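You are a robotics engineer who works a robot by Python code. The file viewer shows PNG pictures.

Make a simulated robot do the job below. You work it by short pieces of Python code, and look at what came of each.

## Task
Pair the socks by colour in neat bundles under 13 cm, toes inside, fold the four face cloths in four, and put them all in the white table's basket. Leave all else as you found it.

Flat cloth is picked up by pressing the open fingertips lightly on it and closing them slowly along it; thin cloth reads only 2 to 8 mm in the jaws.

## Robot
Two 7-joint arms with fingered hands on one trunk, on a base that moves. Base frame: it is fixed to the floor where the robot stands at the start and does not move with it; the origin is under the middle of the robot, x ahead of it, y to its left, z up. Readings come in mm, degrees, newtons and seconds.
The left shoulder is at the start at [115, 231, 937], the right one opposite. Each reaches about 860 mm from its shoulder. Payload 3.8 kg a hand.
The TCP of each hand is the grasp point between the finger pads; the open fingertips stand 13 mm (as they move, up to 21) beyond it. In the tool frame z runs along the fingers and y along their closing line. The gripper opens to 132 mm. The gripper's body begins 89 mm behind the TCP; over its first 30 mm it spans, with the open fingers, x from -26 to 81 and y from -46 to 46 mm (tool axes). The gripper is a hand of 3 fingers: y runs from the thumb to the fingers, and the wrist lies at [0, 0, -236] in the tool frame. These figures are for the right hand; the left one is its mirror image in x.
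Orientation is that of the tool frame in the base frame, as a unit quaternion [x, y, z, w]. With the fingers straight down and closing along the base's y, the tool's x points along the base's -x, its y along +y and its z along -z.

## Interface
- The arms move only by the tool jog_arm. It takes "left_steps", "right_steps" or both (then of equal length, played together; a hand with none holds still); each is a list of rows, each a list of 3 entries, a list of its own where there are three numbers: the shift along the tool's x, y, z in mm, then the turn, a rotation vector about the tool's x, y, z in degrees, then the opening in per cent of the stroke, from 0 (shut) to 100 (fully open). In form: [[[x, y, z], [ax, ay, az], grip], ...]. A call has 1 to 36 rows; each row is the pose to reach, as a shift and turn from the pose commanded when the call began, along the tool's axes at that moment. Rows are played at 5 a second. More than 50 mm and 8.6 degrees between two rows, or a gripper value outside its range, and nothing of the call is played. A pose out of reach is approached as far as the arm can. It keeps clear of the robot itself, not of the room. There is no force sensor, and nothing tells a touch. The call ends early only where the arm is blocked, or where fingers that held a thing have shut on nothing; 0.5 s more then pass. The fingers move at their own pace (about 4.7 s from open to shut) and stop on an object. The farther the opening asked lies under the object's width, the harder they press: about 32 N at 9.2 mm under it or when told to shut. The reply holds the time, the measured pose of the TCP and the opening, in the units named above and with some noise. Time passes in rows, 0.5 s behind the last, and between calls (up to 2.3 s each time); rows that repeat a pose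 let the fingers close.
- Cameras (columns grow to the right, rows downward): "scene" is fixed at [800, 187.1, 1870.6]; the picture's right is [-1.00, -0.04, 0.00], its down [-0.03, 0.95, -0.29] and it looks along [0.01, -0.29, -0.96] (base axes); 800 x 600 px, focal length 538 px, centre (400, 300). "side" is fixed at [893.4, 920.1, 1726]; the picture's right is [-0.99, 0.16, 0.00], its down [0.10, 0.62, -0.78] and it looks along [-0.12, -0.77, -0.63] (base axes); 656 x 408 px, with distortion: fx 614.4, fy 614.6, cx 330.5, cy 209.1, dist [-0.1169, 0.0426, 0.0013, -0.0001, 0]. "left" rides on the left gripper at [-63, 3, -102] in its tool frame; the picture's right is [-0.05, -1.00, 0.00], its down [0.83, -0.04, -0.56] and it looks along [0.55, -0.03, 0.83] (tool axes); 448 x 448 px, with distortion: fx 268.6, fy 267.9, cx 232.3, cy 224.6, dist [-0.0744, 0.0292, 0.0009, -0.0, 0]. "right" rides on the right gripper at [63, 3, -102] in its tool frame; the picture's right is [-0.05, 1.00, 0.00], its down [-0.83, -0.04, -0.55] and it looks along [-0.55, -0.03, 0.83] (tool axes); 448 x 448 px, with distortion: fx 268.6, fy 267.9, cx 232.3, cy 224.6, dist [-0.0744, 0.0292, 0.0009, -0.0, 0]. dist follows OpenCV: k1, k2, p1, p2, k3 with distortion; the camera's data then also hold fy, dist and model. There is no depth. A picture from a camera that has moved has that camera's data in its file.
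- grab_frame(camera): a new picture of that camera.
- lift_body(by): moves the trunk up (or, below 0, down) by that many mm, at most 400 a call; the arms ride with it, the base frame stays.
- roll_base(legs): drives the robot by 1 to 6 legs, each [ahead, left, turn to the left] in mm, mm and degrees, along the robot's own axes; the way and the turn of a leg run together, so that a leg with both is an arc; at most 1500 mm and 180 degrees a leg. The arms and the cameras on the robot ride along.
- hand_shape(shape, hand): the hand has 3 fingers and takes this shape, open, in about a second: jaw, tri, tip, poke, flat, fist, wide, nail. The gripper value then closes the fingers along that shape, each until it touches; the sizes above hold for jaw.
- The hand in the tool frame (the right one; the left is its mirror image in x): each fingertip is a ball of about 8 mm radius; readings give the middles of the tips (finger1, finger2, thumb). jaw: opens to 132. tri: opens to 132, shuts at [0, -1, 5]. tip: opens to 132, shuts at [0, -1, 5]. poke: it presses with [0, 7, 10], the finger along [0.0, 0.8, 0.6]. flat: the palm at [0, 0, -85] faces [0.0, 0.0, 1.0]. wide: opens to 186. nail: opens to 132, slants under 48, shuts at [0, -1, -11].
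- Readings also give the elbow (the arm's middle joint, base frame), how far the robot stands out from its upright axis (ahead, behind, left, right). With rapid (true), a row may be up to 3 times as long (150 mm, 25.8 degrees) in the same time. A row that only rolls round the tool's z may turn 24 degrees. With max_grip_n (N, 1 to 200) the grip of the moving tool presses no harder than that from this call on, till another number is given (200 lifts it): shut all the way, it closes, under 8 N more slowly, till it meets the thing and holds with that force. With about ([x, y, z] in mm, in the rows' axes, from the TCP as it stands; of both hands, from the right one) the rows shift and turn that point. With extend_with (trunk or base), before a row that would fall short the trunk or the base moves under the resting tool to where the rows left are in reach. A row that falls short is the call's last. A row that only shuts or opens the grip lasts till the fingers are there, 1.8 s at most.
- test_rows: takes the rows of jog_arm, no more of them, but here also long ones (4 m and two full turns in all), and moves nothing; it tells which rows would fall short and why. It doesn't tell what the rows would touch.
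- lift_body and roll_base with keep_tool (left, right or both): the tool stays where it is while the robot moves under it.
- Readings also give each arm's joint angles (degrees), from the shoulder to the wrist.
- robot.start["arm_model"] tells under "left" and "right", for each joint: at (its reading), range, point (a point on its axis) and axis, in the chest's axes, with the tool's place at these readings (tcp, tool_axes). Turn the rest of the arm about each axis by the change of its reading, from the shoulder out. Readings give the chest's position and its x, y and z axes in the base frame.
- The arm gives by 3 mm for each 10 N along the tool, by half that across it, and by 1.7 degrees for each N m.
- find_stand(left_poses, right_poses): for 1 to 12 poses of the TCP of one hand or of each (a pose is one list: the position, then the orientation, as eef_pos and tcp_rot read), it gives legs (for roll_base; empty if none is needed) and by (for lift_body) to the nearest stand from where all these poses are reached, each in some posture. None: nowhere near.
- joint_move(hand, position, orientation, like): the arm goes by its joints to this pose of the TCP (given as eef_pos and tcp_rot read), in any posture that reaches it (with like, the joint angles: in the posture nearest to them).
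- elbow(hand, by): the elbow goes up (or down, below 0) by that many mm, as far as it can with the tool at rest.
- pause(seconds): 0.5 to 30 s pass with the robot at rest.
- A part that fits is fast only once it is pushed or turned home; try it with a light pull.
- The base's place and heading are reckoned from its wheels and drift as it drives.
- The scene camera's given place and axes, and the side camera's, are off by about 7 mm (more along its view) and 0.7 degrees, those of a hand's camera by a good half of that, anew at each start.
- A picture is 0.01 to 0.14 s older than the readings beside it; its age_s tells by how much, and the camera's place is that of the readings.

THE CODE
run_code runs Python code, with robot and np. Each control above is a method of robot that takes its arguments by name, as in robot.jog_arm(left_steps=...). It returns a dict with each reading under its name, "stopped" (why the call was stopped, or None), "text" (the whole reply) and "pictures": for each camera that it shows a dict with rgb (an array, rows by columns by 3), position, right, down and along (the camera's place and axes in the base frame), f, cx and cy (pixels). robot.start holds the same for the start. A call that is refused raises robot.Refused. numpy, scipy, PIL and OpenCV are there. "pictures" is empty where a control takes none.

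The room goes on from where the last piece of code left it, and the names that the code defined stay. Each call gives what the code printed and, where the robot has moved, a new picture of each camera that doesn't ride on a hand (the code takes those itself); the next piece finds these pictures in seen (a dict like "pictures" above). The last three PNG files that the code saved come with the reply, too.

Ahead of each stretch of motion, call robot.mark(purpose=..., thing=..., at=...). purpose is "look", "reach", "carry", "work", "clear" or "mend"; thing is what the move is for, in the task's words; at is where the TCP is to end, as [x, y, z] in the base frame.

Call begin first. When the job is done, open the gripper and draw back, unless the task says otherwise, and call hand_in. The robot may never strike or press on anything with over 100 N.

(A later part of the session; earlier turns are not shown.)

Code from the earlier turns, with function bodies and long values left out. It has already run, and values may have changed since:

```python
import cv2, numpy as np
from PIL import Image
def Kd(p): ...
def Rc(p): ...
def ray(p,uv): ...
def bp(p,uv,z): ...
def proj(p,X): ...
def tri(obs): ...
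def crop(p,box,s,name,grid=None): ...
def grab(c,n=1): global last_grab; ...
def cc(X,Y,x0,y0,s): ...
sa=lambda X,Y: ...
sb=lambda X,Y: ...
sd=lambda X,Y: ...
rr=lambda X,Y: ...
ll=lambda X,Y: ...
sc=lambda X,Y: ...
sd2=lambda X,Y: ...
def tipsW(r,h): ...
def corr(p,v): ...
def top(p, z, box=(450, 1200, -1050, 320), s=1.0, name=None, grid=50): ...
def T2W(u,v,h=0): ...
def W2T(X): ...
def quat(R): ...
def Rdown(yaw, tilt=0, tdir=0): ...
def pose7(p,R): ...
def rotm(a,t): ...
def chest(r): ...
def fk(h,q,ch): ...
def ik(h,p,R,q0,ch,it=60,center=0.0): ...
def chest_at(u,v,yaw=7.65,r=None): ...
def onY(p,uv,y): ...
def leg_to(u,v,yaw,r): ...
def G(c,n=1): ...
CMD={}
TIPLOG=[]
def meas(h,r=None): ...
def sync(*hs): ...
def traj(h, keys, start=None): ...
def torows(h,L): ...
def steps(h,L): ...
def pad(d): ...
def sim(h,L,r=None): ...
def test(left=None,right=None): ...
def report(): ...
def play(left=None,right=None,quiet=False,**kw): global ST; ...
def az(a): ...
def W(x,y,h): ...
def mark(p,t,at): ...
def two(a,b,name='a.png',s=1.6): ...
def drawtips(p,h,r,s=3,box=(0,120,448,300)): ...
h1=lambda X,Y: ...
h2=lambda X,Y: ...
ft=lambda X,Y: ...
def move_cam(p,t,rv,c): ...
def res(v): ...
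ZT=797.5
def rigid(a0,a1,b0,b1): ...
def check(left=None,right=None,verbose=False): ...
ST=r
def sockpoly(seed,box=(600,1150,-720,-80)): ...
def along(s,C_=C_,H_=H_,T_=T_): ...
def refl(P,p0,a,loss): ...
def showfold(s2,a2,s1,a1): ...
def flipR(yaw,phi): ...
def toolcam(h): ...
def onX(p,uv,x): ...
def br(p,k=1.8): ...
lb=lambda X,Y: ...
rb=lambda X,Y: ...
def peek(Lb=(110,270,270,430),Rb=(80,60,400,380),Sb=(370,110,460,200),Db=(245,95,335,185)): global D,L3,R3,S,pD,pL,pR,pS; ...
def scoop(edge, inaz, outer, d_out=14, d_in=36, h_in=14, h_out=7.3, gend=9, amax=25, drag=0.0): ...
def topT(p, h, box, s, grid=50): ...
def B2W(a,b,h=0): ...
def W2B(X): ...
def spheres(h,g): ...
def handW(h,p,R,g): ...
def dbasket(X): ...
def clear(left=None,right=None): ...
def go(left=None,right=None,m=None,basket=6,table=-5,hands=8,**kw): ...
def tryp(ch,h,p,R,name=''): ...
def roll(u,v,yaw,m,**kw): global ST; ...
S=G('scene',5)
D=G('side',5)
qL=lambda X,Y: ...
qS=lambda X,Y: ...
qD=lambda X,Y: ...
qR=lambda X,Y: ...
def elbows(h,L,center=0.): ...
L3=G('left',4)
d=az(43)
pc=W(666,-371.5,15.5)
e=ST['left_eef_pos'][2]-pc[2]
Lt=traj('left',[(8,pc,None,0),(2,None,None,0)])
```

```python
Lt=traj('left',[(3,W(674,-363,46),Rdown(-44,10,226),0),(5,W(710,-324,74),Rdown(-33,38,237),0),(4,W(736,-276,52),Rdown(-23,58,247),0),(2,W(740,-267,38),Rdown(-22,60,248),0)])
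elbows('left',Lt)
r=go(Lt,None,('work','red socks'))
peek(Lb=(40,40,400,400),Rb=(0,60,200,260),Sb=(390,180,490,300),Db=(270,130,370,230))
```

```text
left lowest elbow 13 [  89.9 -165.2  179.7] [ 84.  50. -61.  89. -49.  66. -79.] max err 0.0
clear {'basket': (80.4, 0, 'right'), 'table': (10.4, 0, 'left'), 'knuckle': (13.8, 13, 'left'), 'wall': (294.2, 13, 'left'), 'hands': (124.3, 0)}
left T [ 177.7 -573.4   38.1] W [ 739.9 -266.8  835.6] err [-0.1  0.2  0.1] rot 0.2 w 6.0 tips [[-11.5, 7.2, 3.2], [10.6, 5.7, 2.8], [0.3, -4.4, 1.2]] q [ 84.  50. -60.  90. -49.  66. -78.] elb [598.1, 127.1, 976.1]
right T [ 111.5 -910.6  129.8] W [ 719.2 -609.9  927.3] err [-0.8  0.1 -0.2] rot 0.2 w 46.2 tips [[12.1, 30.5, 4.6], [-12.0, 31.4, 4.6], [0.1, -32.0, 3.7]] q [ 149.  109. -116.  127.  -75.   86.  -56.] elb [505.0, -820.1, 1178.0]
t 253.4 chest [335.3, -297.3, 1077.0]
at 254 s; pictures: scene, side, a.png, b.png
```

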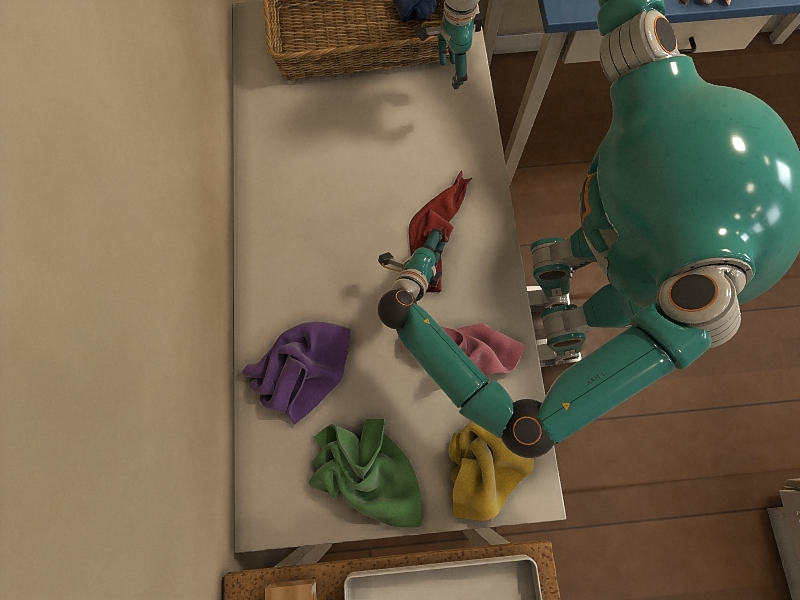

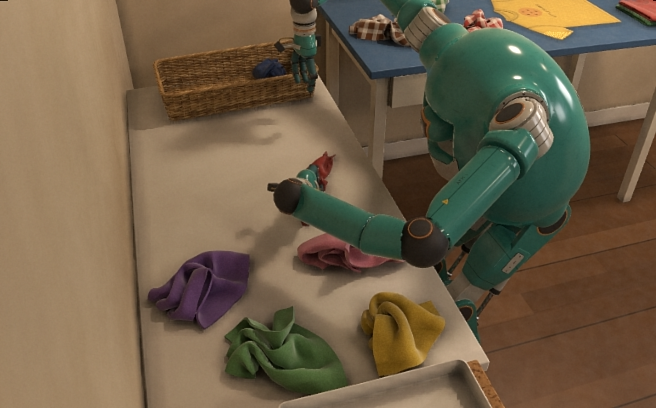

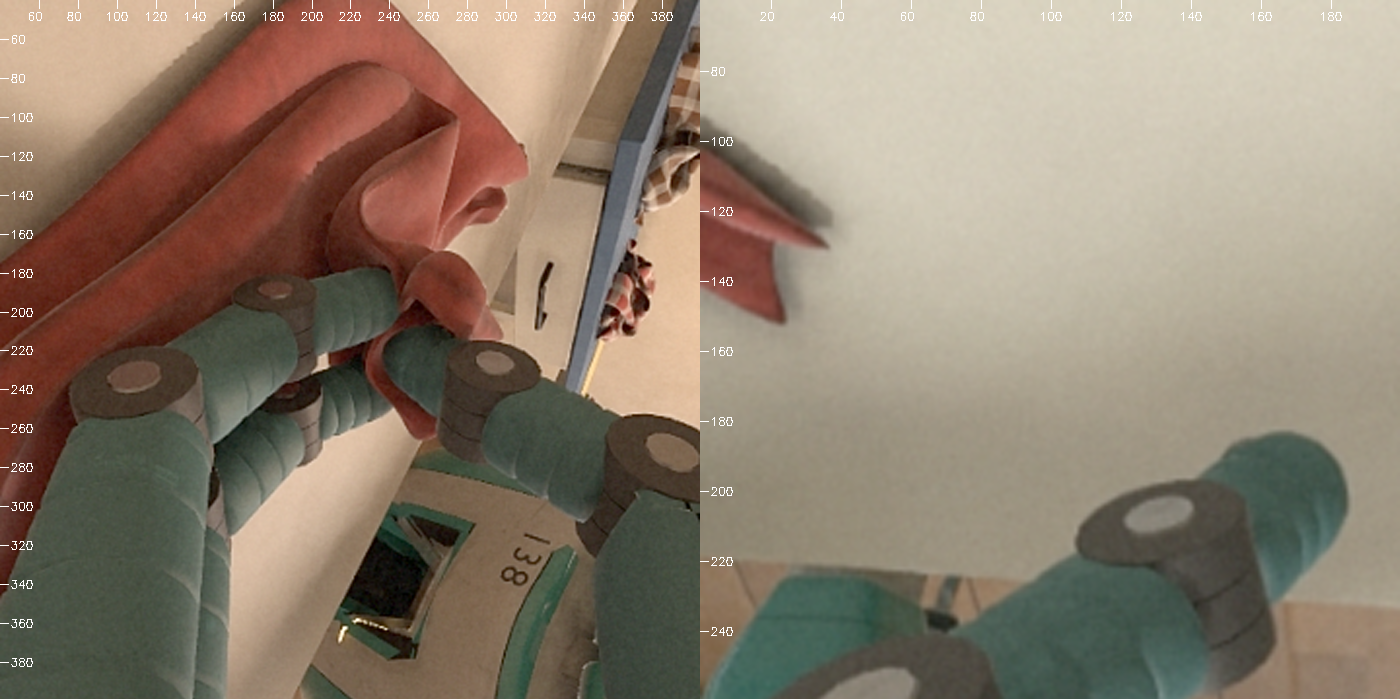

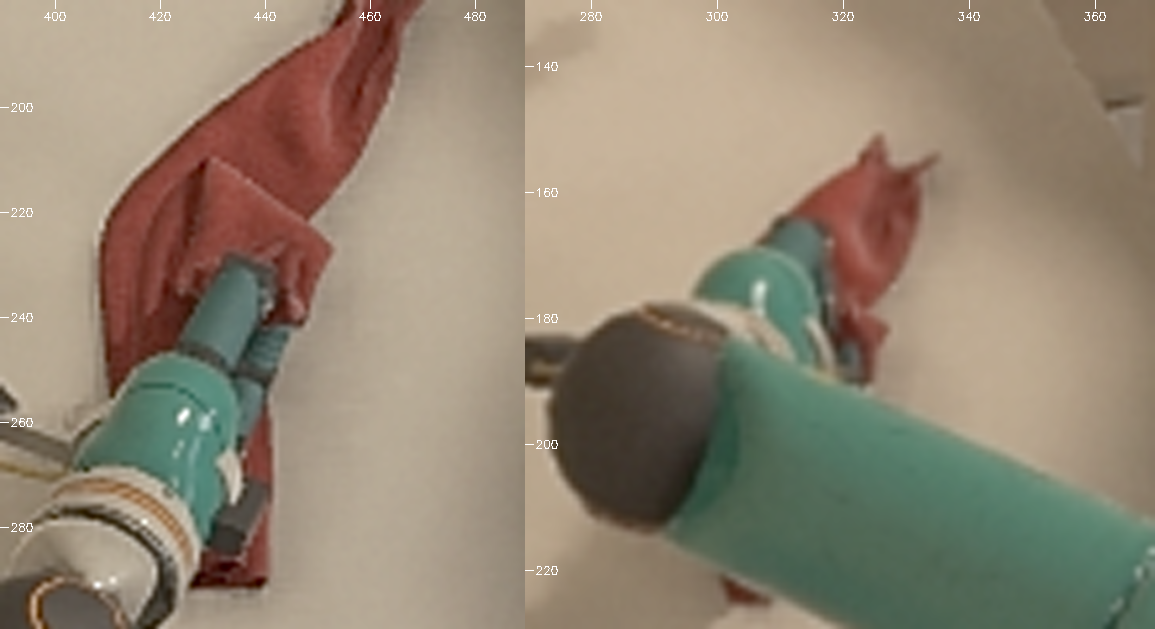

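```python
Lt=traj('left',[(3,W(749,-242,37),Rdown(-20,60,250),0),(4,W(752,-234,37),None,22),(3,W(760,-208,60),Rdown(-20,54,250),26),(6,W(742,-290,118),Rdown(-24,14,246),30)])
elbows('left',Lt)
r=go(Lt,None,('work','red socks'))
peek(Lb=(40,40,400,400),Rb=(0,60,200,260),Sb=(390,160,490,300),Db=(270,130,370,230))
```

```text
left lowest elbow 0 [  87.4 -160.3  179.6] [ 84.  51. -60.  89. -49.  66. -79.] max err 0.0
clear {'basket': (80.4, 0, 'right'), 'table': (6.6, 6, 'left'), 'knuckle': (6.6, 6, 'left'), 'wall': (279.0, 9, 'left'), 'hands': (213.0, 15)}
left T [ 176.4 -596.7  118. ] W [ 741.8 -290.1  915.5] err [-0.2 -0.1 -0. ] rot 0.3 w 28.8 tips [[-12.9, 23.6, 3.8], [12.0, 23.4, 6.1], [0.4, -24.4, 4.0]] q [119.  43. -74.  98. -73.  81. -40.] elb [657.0, 40.2, 1134.0]
right T [ 111.5 -910.7  129.6] W [ 719.2 -610.   927.1] err [-0.8  0.  -0.4] rot 0.2 w 46.2 tips [[12.1, 30.5, 4.6], [-12.0, 31.4, 4.6], [0.1, -32.0, 3.7]] q [ 149.  109. -116.  127.  -76.   86.  -56.] elb [506.1, -819.1, 1177.9]
t 257.2 chest [335.1, -297.4, 1077.4]
at 257 s; pictures: scene, side, a.png, b.png
```

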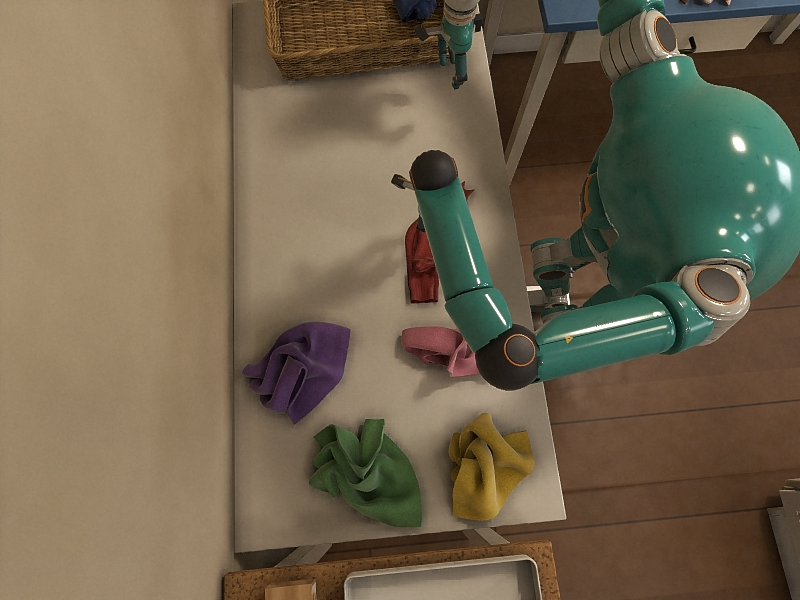

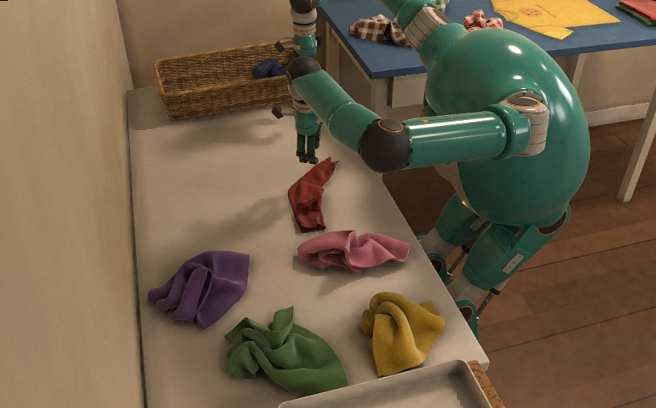

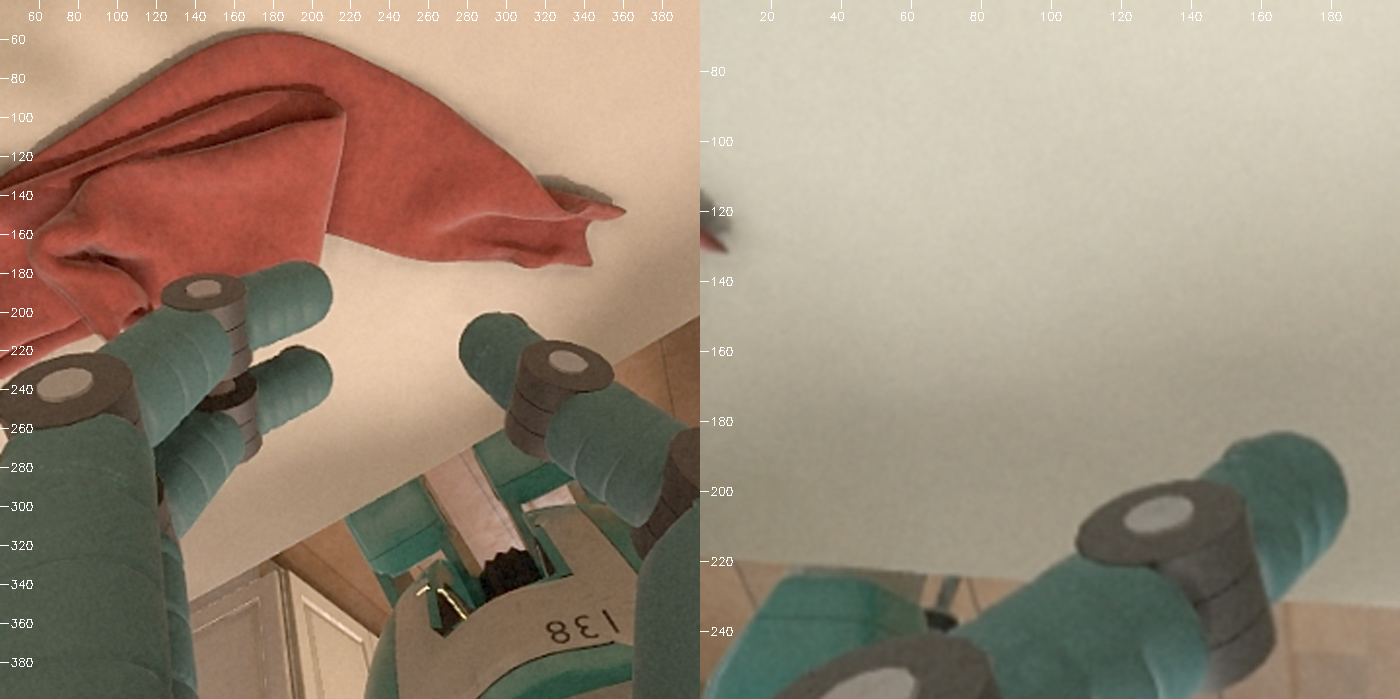

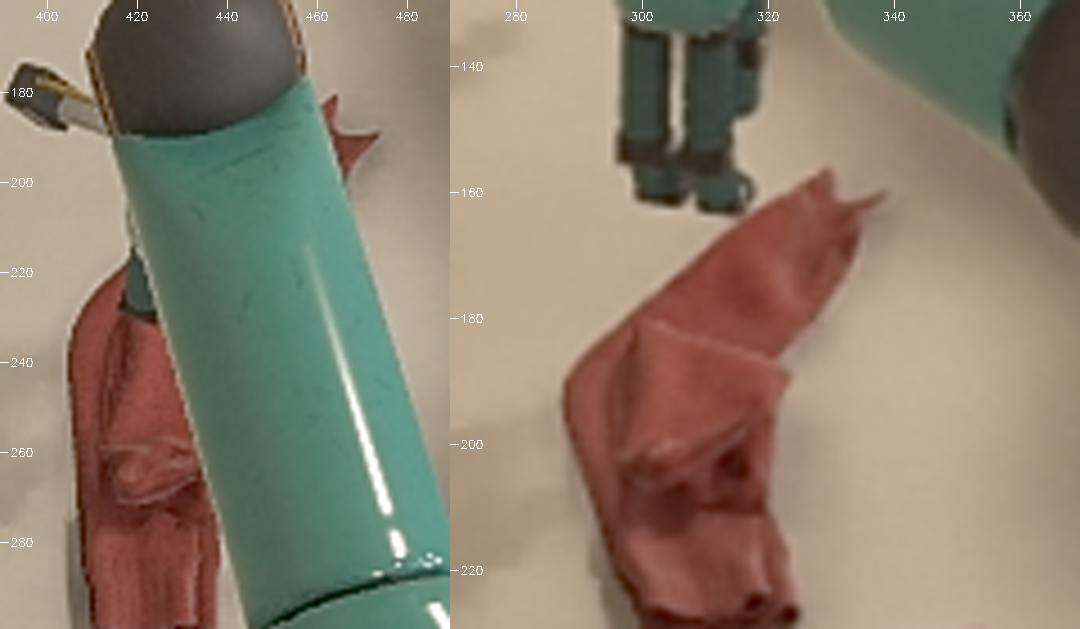

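```python
bx=(620,840,-440,-120)
a=top(L3,ZT+5,bx,3,None,20)[0]; b=top(D,ZT+5,bx,3,None,20)[0]
Image.fromarray(br({'rgb':np.vstack([a,b])},1.4)).save('a.png')
for nm,l_,s_,d_ in [('L2',(361,148),(463.5,180.5),(329.5,156.5)),('L1',(343,176),(473.5,189.5),(338.5,160))]:
    X,e=tri([(L3,l_),(S,s_),(D,d_)]); print(nm,X[:2].round(),round(X[2]-ZT),e, bp(L3,l_,ZT+3)[:2].round())
X,e=tri([(L3,(217,98)),(D,(300,180))]); print('nose',X[:2].round(),round(X[2]-ZT),e)
X,e=tri([(L3,(55,168)),(S,(420,270))]); print('front',X[:2].round(),round(X[2]-ZT),e)
```

```text
L2 [ 680. -420.] 8 [0.8, 0.5, 0.6] [ 676. -424.]
L1 [ 659. -399.] 8 [0.5, 0.7, 0.5] [ 655. -402.]
nose [ 772. -310.] 19 [1.1, 1.1]
front [ 777. -194.] 30 [3.9, 3.9]
at 257 s; pictures: a.png
```

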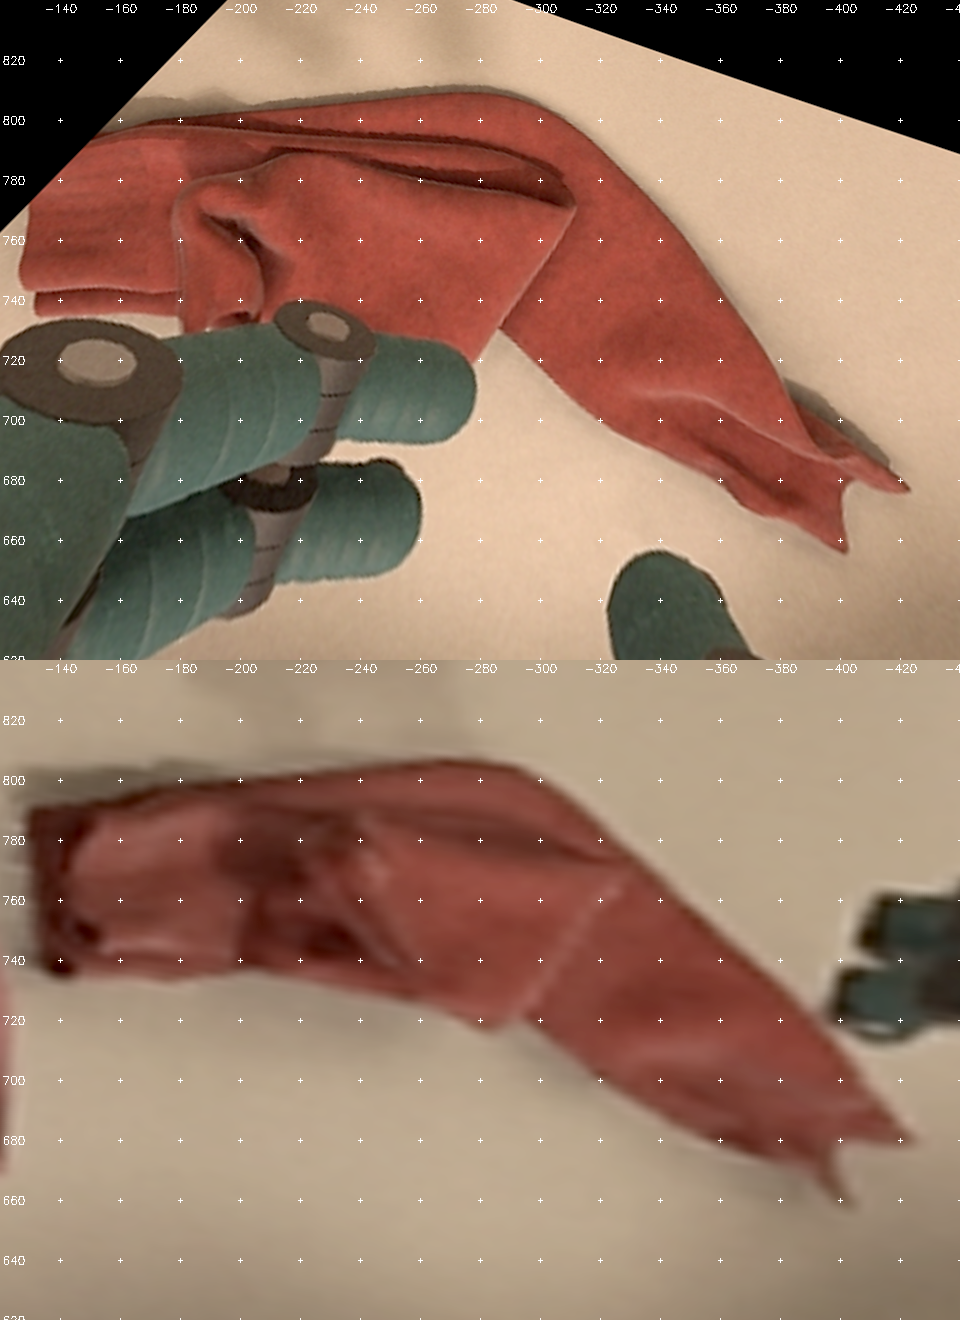

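```python
pc=W(695,-375,15.2)
Lt=traj('left',[(4,pc+np.array([2,4,45]),Rdown(-35),30),(2,pc+np.array([0,0,12]),Rdown(-35),30),(2,pc,Rdown(-35),30),(1,pc,None,30)])
r=go(Lt,None,('reach','red socks'))
e=ST['left_eef_pos'][2]-pc[2]; print('press',e)
if e<0.8: pc=pc-np.array([0,0,1.5])
Lt=traj('left',[(8,pc,None,0),(2,None,None,0)])
r=go(Lt,None,None)
peek(Lb=(80,60,400,380),Rb=(0,60,200,260),Sb=(390,160,490,300),Db=(270,130,370,240))
```

```text
clear {'basket': (80.4, 0, 'right'), 'table': (2.2, 7, 'left'), 'knuckle': (20.2, 7, 'left'), 'wall': (367.6, 0, 'left'), 'hands': (127.7, 4)}
left T [ 118.7 -674.9   16.7] W [ 695.  -375.3  814.2] err [ 0.  -0.3  1.5] rot 0.1 w 29.8 tips [[-12.9, 23.6, 3.8], [11.3, 22.9, 5.4], [0.4, -24.4, 4.0]] q [122.  20. -86.  94. -86.  78. -33.] elb [675.1, -82.8, 1108.0]
right T [ 111.2 -910.6  129.7] W [ 718.9 -609.9  927.2] err [-1.1  0.1 -0.3] rot 0.2 w 46.2 tips [[12.1, 30.5, 4.6], [-12.0, 31.4, 4.6], [0.1, -32.0, 3.7]] q [ 149.  109. -116.  127.  -76.   86.  -56.] elb [505.0, -819.0, 1177.9]
t 259.6 chest [334.8, -297.2, 1077.5]
press 1.5
clear {'basket': (80.4, 0, 'right'), 'table': (2.2, 0, 'left'), 'knuckle': (20.2, 0, 'left'), 'wall': (421.0, 0, 'right'), 'hands': (130.0, 0)}
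left T [ 118.9 -674.4   15.4] W [ 695.1 -374.8  812.9] err [0.1 0.2 0.2] rot 0.1 w 6.8 tips [[-11.9, 8.2, 3.3], [11.7, 6.1, 3.7], [-0.4, -4.3, 0.4]] q [122.  20. -86.  94. -86.  78. -33.] elb [675.1, -82.8, 1108.0]
right T [ 111.4 -910.6  129.8] W [ 719.1 -609.9  927.3] err [-0.9  0.1 -0.2] rot 0.3 w 46.2 tips [[12.1, 30.5, 4.6], [-12.0, 31.4, 4.6], [0.1, -32.0, 3.7]] q [ 149.  109. -116.  127.  -76.   86.  -56.] elb [505.0, -819.0, 1177.9]
t 261.9 chest [335.1, -297.3, 1077.4]
at 262 s; pictures: scene, side, a.png, b.png
```

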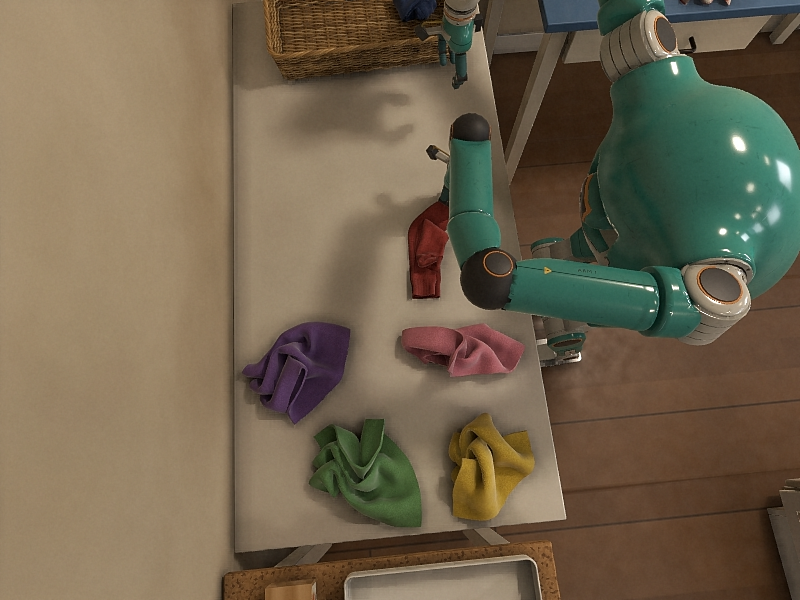

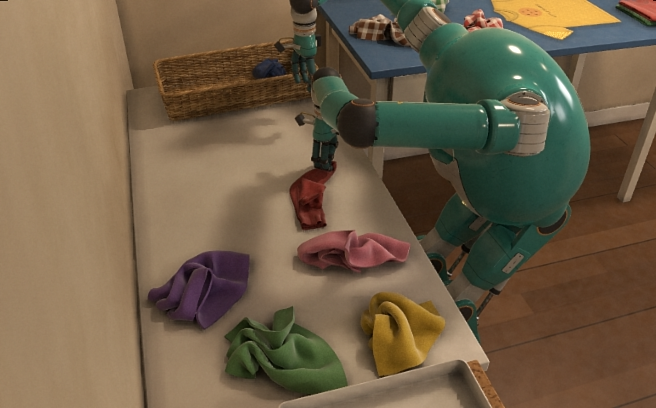

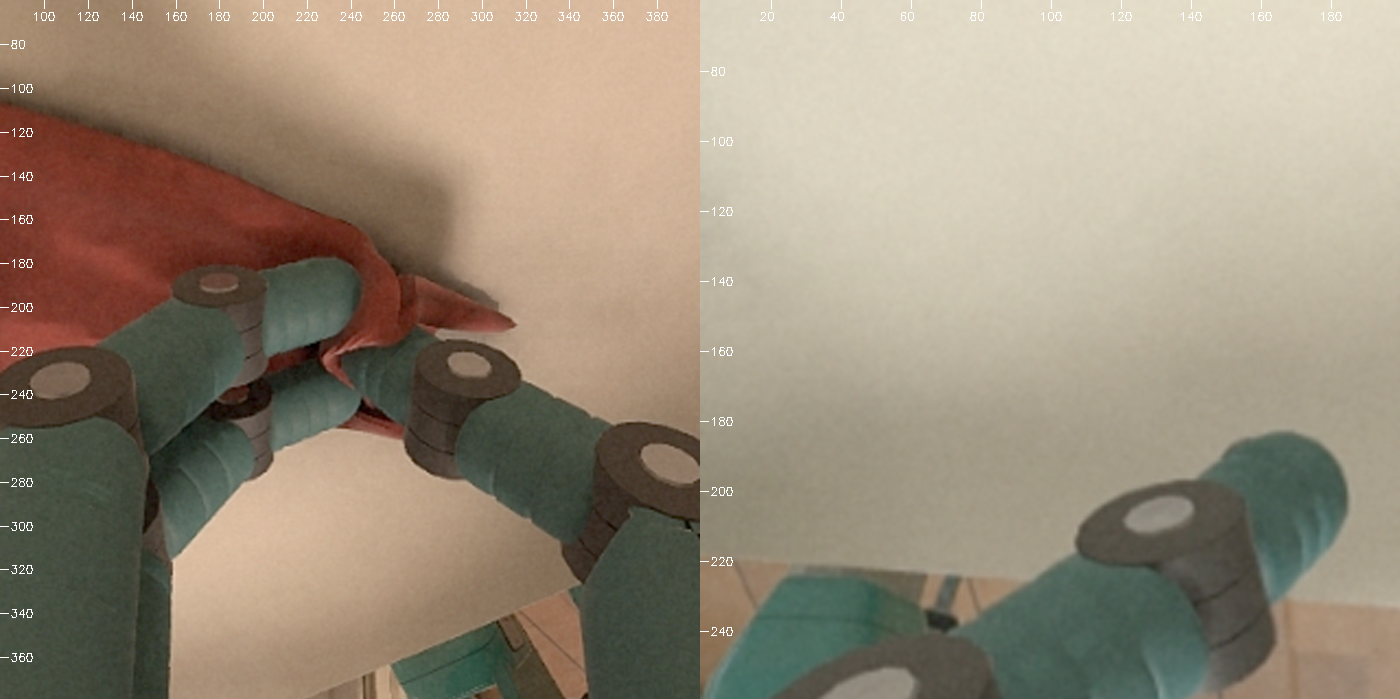

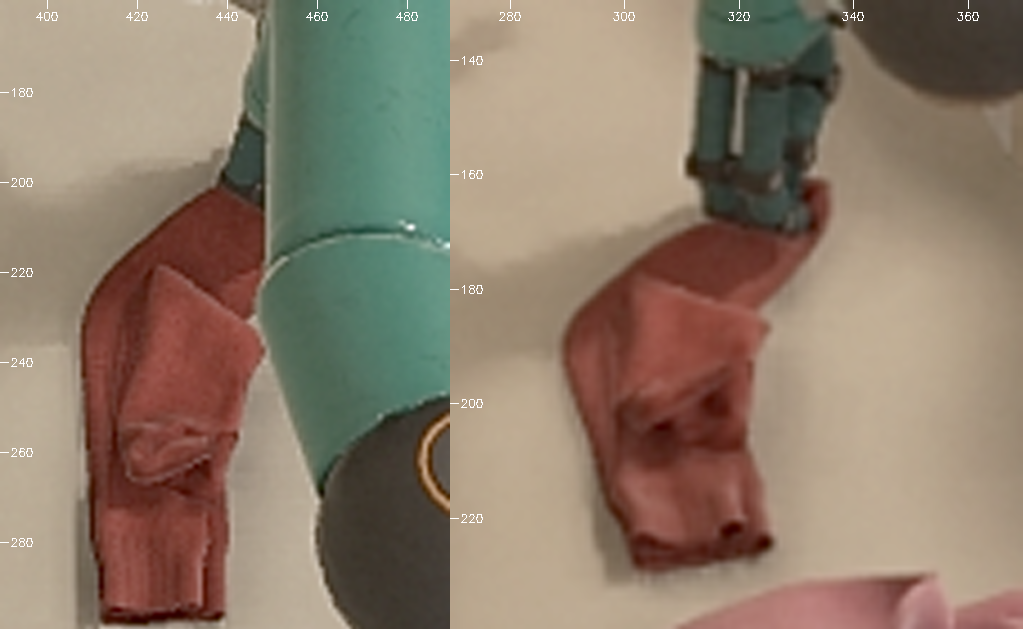

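```python
Lt=traj('left',[(3,W(683,-397,24),Rdown(-33),0),(3,W(692,-384,58),Rdown(-31,14,239),0),(4,W(720,-335,86),Rdown(-23,40,247),0),(4,W(744,-276,58),Rdown(-17,60,253),0),(2,W(746,-270,50),Rdown(-16,62,254),0)])
elbows('left',Lt)
r=go(Lt,None,('work','red socks'))
peek(Lb=(40,40,400,400),Rb=(0,60,200,260),Sb=(390,180,490,300),Db=(270,130,370,230))
```

```text
left lowest elbow 15 [  79.  -153.7  168.9] [ 81.  51. -56.  93. -52.  62. -73.] max err 0.0
clear {'basket': (80.4, 0, 'right'), 'table': (4.1, 0, 'left'), 'knuckle': (22.1, 0, 'left'), 'wall': (306.1, 15, 'left'), 'hands': (109.0, 2)}
left T [ 183.8 -577.    49.6] W [ 746.5 -269.6  847.1] err [ 0.5  0.4 -0.4] rot 0.2 w 5.8 tips [[-12.2, 7.2, 3.5], [11.7, 6.1, 3.7], [-0.4, -4.3, 0.4]] q [ 80.  51. -54.  93. -53.  63. -72.] elb [585.0, 134.7, 962.1]
right T [ 111.5 -910.7  129.7] W [ 719.2 -610.   927.2] err [-0.8  0.  -0.3] rot 0.2 w 46.2 tips [[12.1, 30.5, 4.6], [-12.0, 31.4, 4.6], [0.1, -32.0, 3.7]] q [ 149.  109. -116.  127.  -76.   86.  -56.] elb [505.1, -820.0, 1177.9]
t 265.7 chest [335.1, -297.4, 1077.4]
at 266 s; pictures: scene, side, a.png, b.png
```

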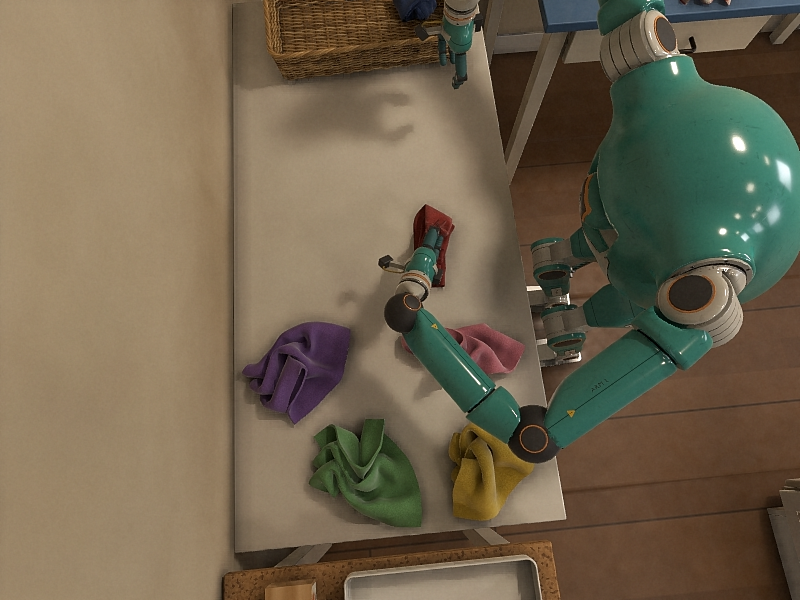

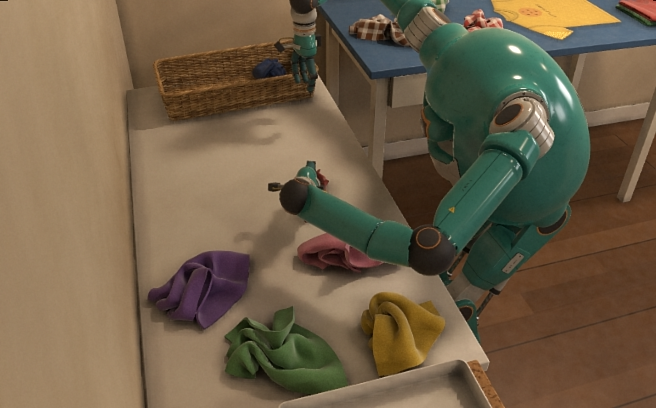

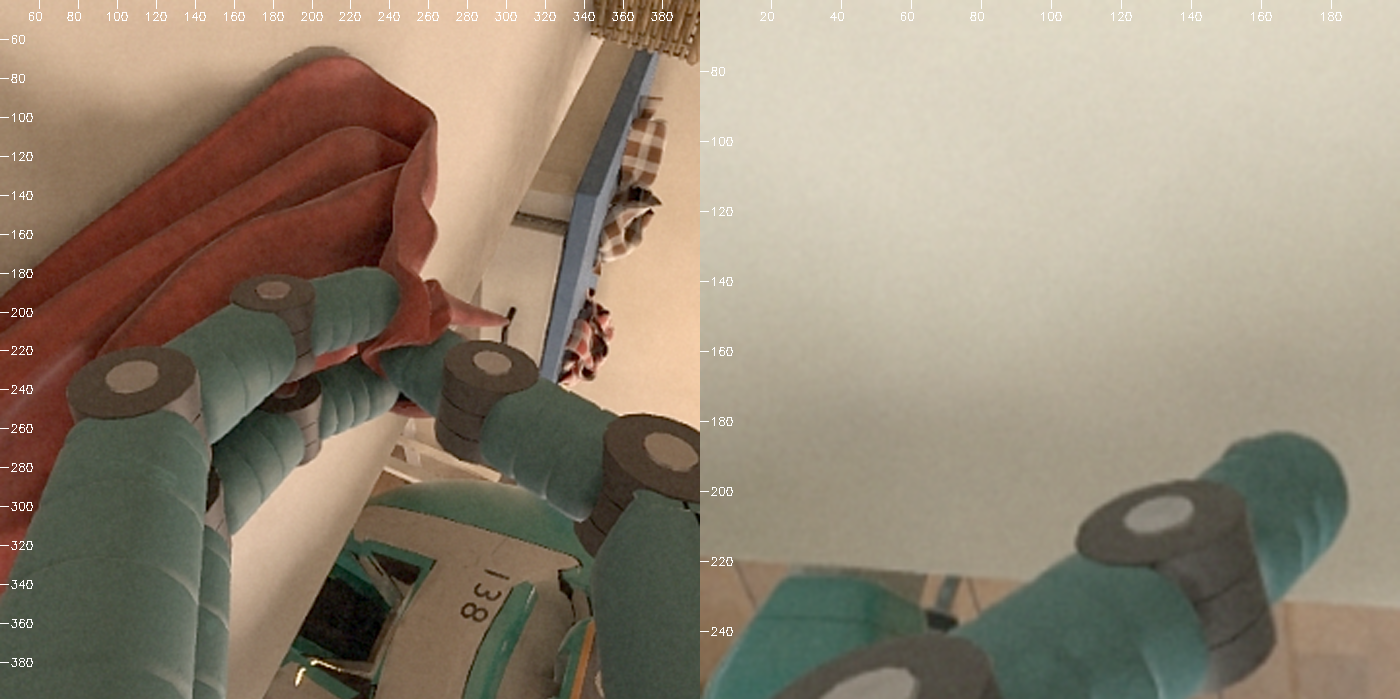

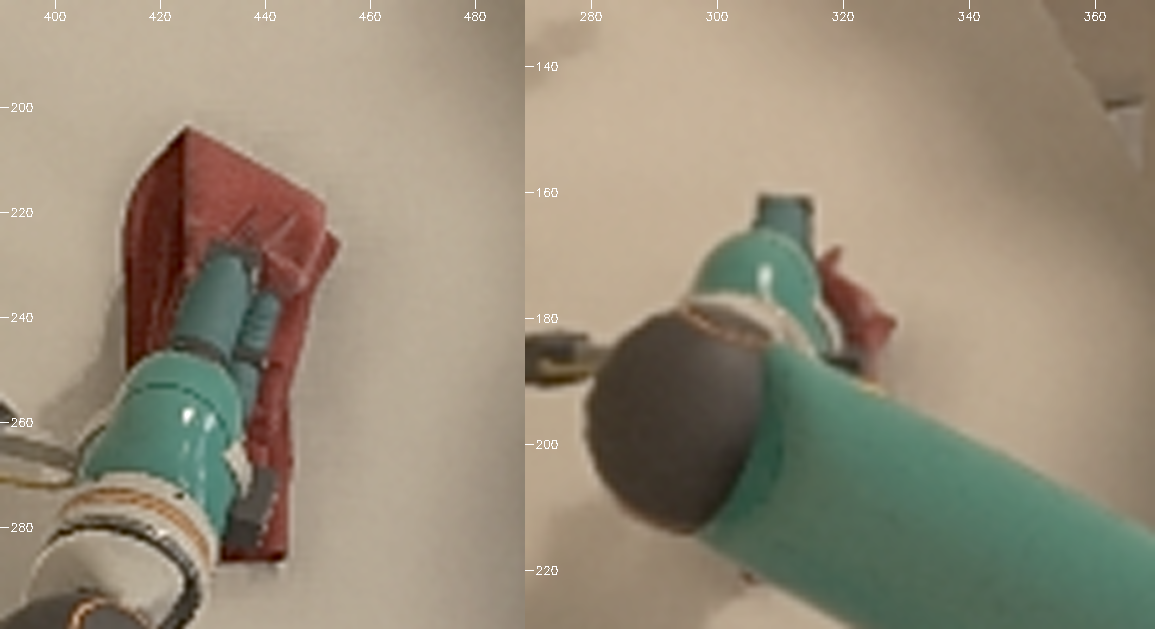

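```python
Lt=traj('left',[(2,W(747,-266,43),Rdown(-16,63,254),0),(4,W(749,-261,44),None,22),(3,W(756,-236,66),Rdown(-16,56,254),26),(8,W(720,-40,170),Rdown(-10,10,260),36)])
elbows('left',Lt)
r=go(Lt,None,('clear','red socks'))
peek(Lb=(200,40,448,300),Rb=(0,60,200,260),Sb=(390,185,490,300),Db=(270,140,370,235))
```

```text
left lowest elbow 1 [  74.5 -153.8  159. ] [ 79.  50. -54.  92. -52.  63. -74.] max err 0.0
clear {'basket': (80.4, 0, 'right'), 'table': (12.1, 5, 'left'), 'knuckle': (12.1, 5, 'left'), 'wall': (296.8, 8, 'left'), 'hands': (289.6, 0)}
left T [ 188.7 -345.5  170.2] W [720.5 -39.5 967.7] err [0.5 0.5 0.2] rot 0.4 w 35.6 tips [[-11.4, 26.0, 5.5], [12.3, 25.9, 5.8], [0.3, -26.8, 4.2]] q [107.  81. -60. 112. -68.  93. -48.] elb [521.9, 211.0, 1141.9]
right T [ 111.5 -910.5  129.7] W [ 719.2 -609.8  927.2] err [-0.8  0.2 -0.3] rot 0.2 w 46.2 tips [[12.1, 30.5, 4.6], [-12.0, 31.4, 4.6], [0.1, -32.0, 3.7]] q [ 149.  109. -116.  127.  -75.   86.  -56.] elb [506.1, -819.0, 1178.1]
t 269.6 chest [335.3, -297.2, 1077.1]
at 270 s; pictures: scene, side, a.png, b.png
```

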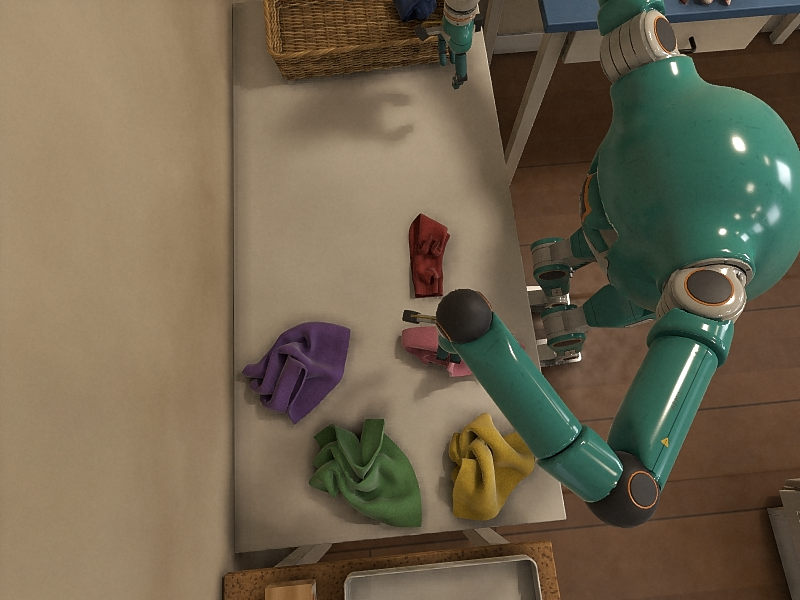

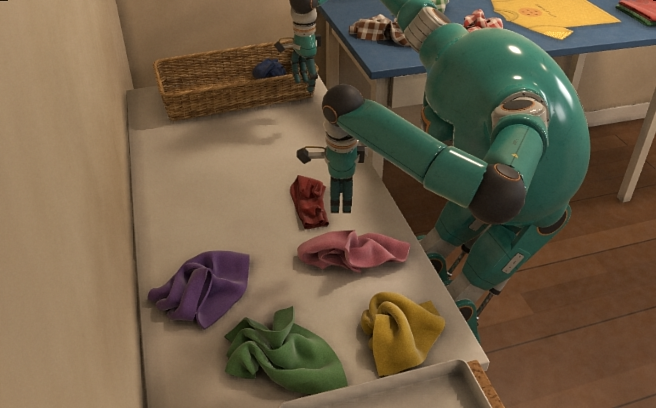

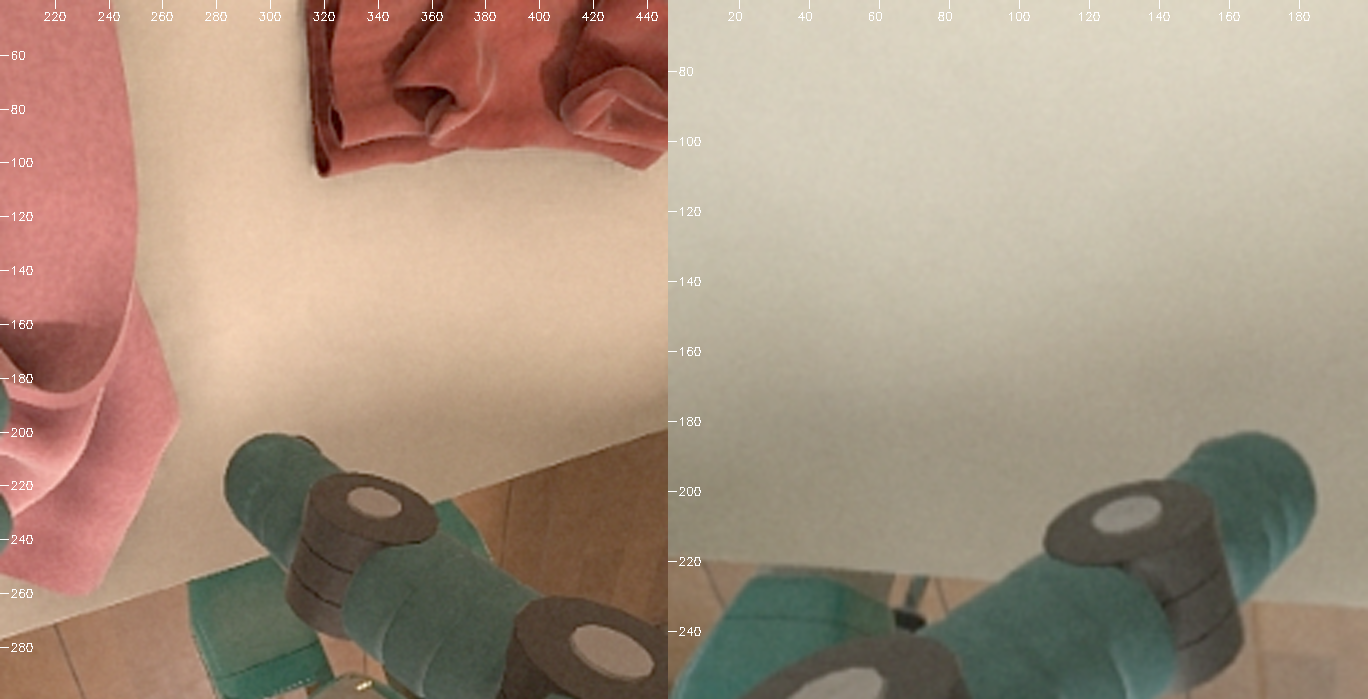

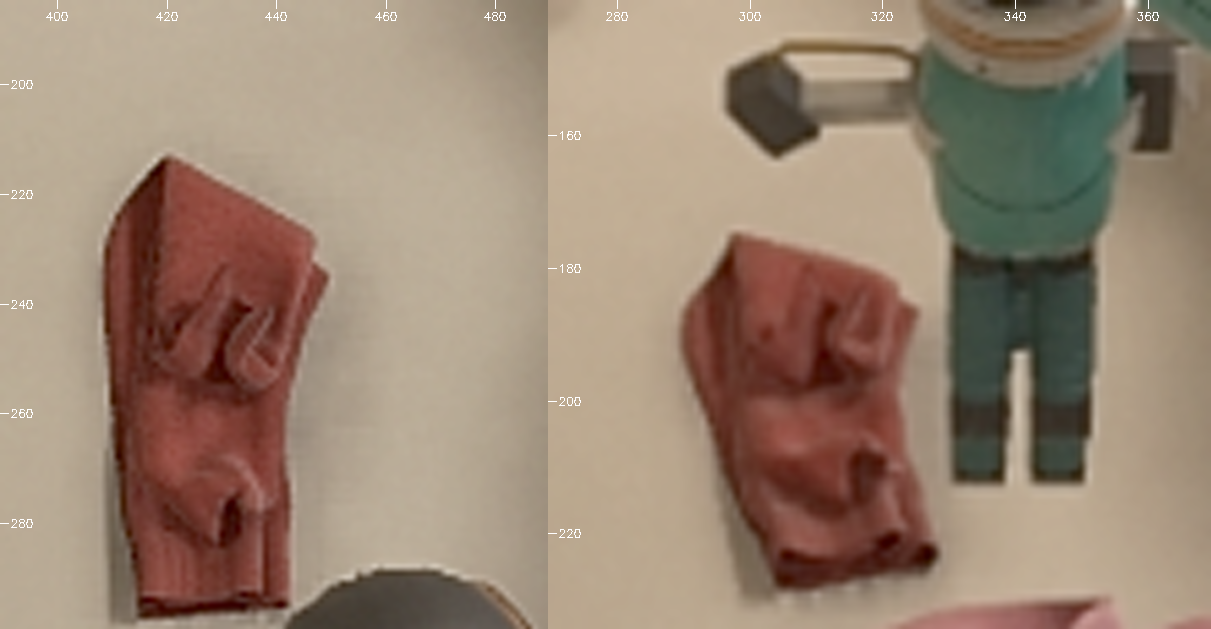

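```python
S=G('scene',6); D=G('side',6); L3=G('left',4)
bx=(690,830,-350,-120)
a=top(S,ZT+10,bx,4,None,20)[0]; b=top(L3,ZT+10,bx,4,None,20)[0]
Image.fromarray(br({'rgb':np.vstack([a,b])},1.6)).save('a.png')
crop(br(L3,1.6),(290,0,448,130),6,'b.png',20)
for nm,l_,s_ in [('Utip',(344,71),(430,284)),('Lcuff in',(319,105),(442.5,295)),('Ucuff in',(326,94),(437.5,294)),('Ltoe',(408,84),(436,255))]:
    X,e=tri([(L3,l_),(S,s_)]); print(nm,X[:2].round(),round(X[2]-ZT),e)
```

```text
Utip [ 753. -174.] 7 [2.3, 2.3]
Lcuff in [ 724. -153.] 1 [1.7, 1.7]
Ucuff in [ 737. -149.] 22 [2.7, 2.7]
Ltoe [ 740. -231.] 27 [0.5, 0.5]
at 270 s; pictures: a.png, b.png
```

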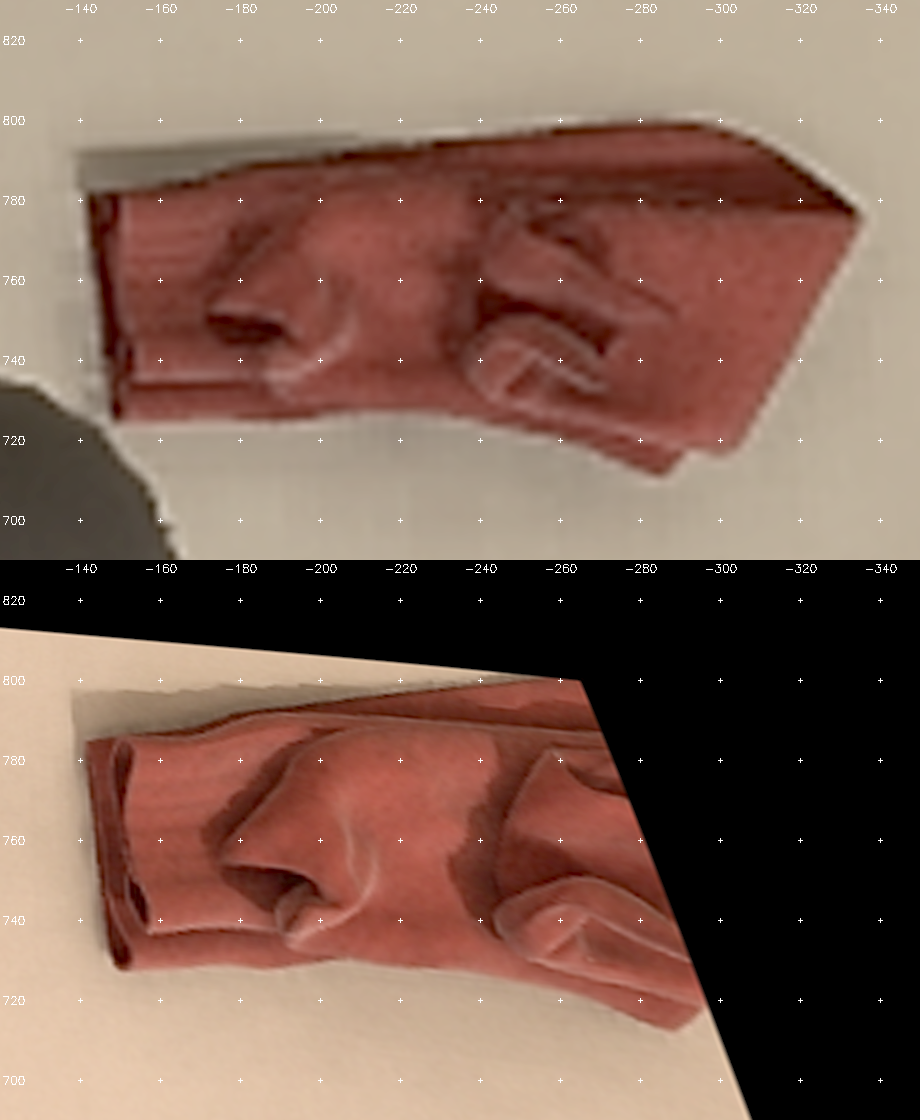

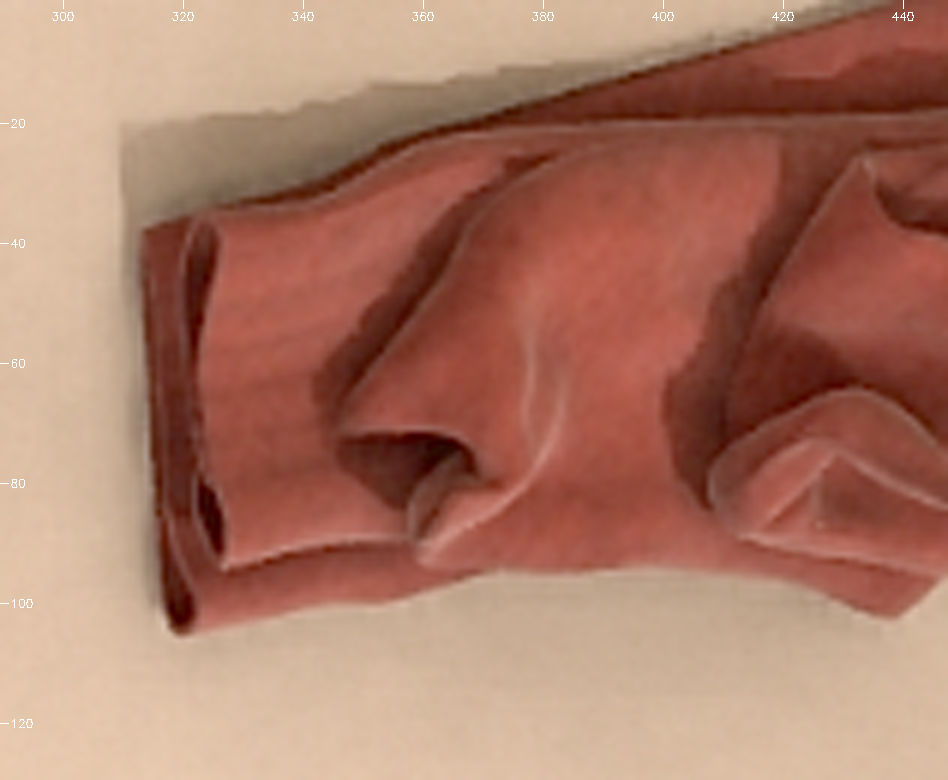

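```python
SC=scoop(W(756,-146,0),-85,'thumb',d_out=14,d_in=45,h_in=20,h_out=7.4)
p0,R0,g0=SC[0]; print(p0-[0,0,ZT],g0,len(SC))
Rt=traj('right',[(9,W(750,-250,112),Rdown(187,6,-85),g0),(3,p0+np.array([0,-4,42]),R0,g0),(2,p0+np.array([0,0,10]),R0,g0),(2,p0,R0,g0)])
Lt=traj('left',[(7,W(660,190,190),Rdown(0),36)])
elbows('right',Rt+SC); elbows('left',Lt)
r=go(Lt,Rt,('reach','red socks'))
peek(Lb=(0,0,448,448),Rb=(60,60,400,400),Sb=(380,200,480,320),Db=(270,150,370,245))
```

```text
[ 757.3 -160.6   17.9] 43.830423502574554 13
right lowest elbow 23 [  97.6 -634.   351.6] [ 136.    5. -113.   61.  -61.   87.  -15.] max err 0.0
left lowest elbow 0 [ 10.5 -59.9 348.2] [107.  84. -59. 113. -68.  94. -49.] max err 0.0
clear {'basket': (101.8, 0, 'right'), 'table': (-1.3, 15, 'right'), 'knuckle': (13.9, 15, 'right'), 'wall': (323.1, 13, 'right'), 'hands': (211.3, 15)}
left T [ 158.5 -110.   190.3] W [659.2 189.9 987.8] err [-0.8 -0.1  0.3] rot 0.1 w 35.6 tips [[-11.4, 26.0, 5.5], [12.3, 25.9, 5.8], [0.3, -26.8, 4.2]] q [ 99. 110. -59. 106. -71.  98. -73.] elb [371.2, 251.1, 1176.0]
right T [ 208.9 -469.7   19.6] W [ 757.1 -159.9  817.1] err [-0.2  0.7  1.7] rot 0.1 w 44.8 tips [[11.5, 29.9, 5.1], [-12.0, 31.4, 4.6], [-0.5, -30.8, 4.1]] q [ 136.   14. -109.   71.  -63.   75.  -12.] elb [689.1, -377.9, 1167.0]
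t 273.1 chest [334.9, -297.4, 1077.0]
at 273 s; pictures: scene, side, a.png, b.png
```

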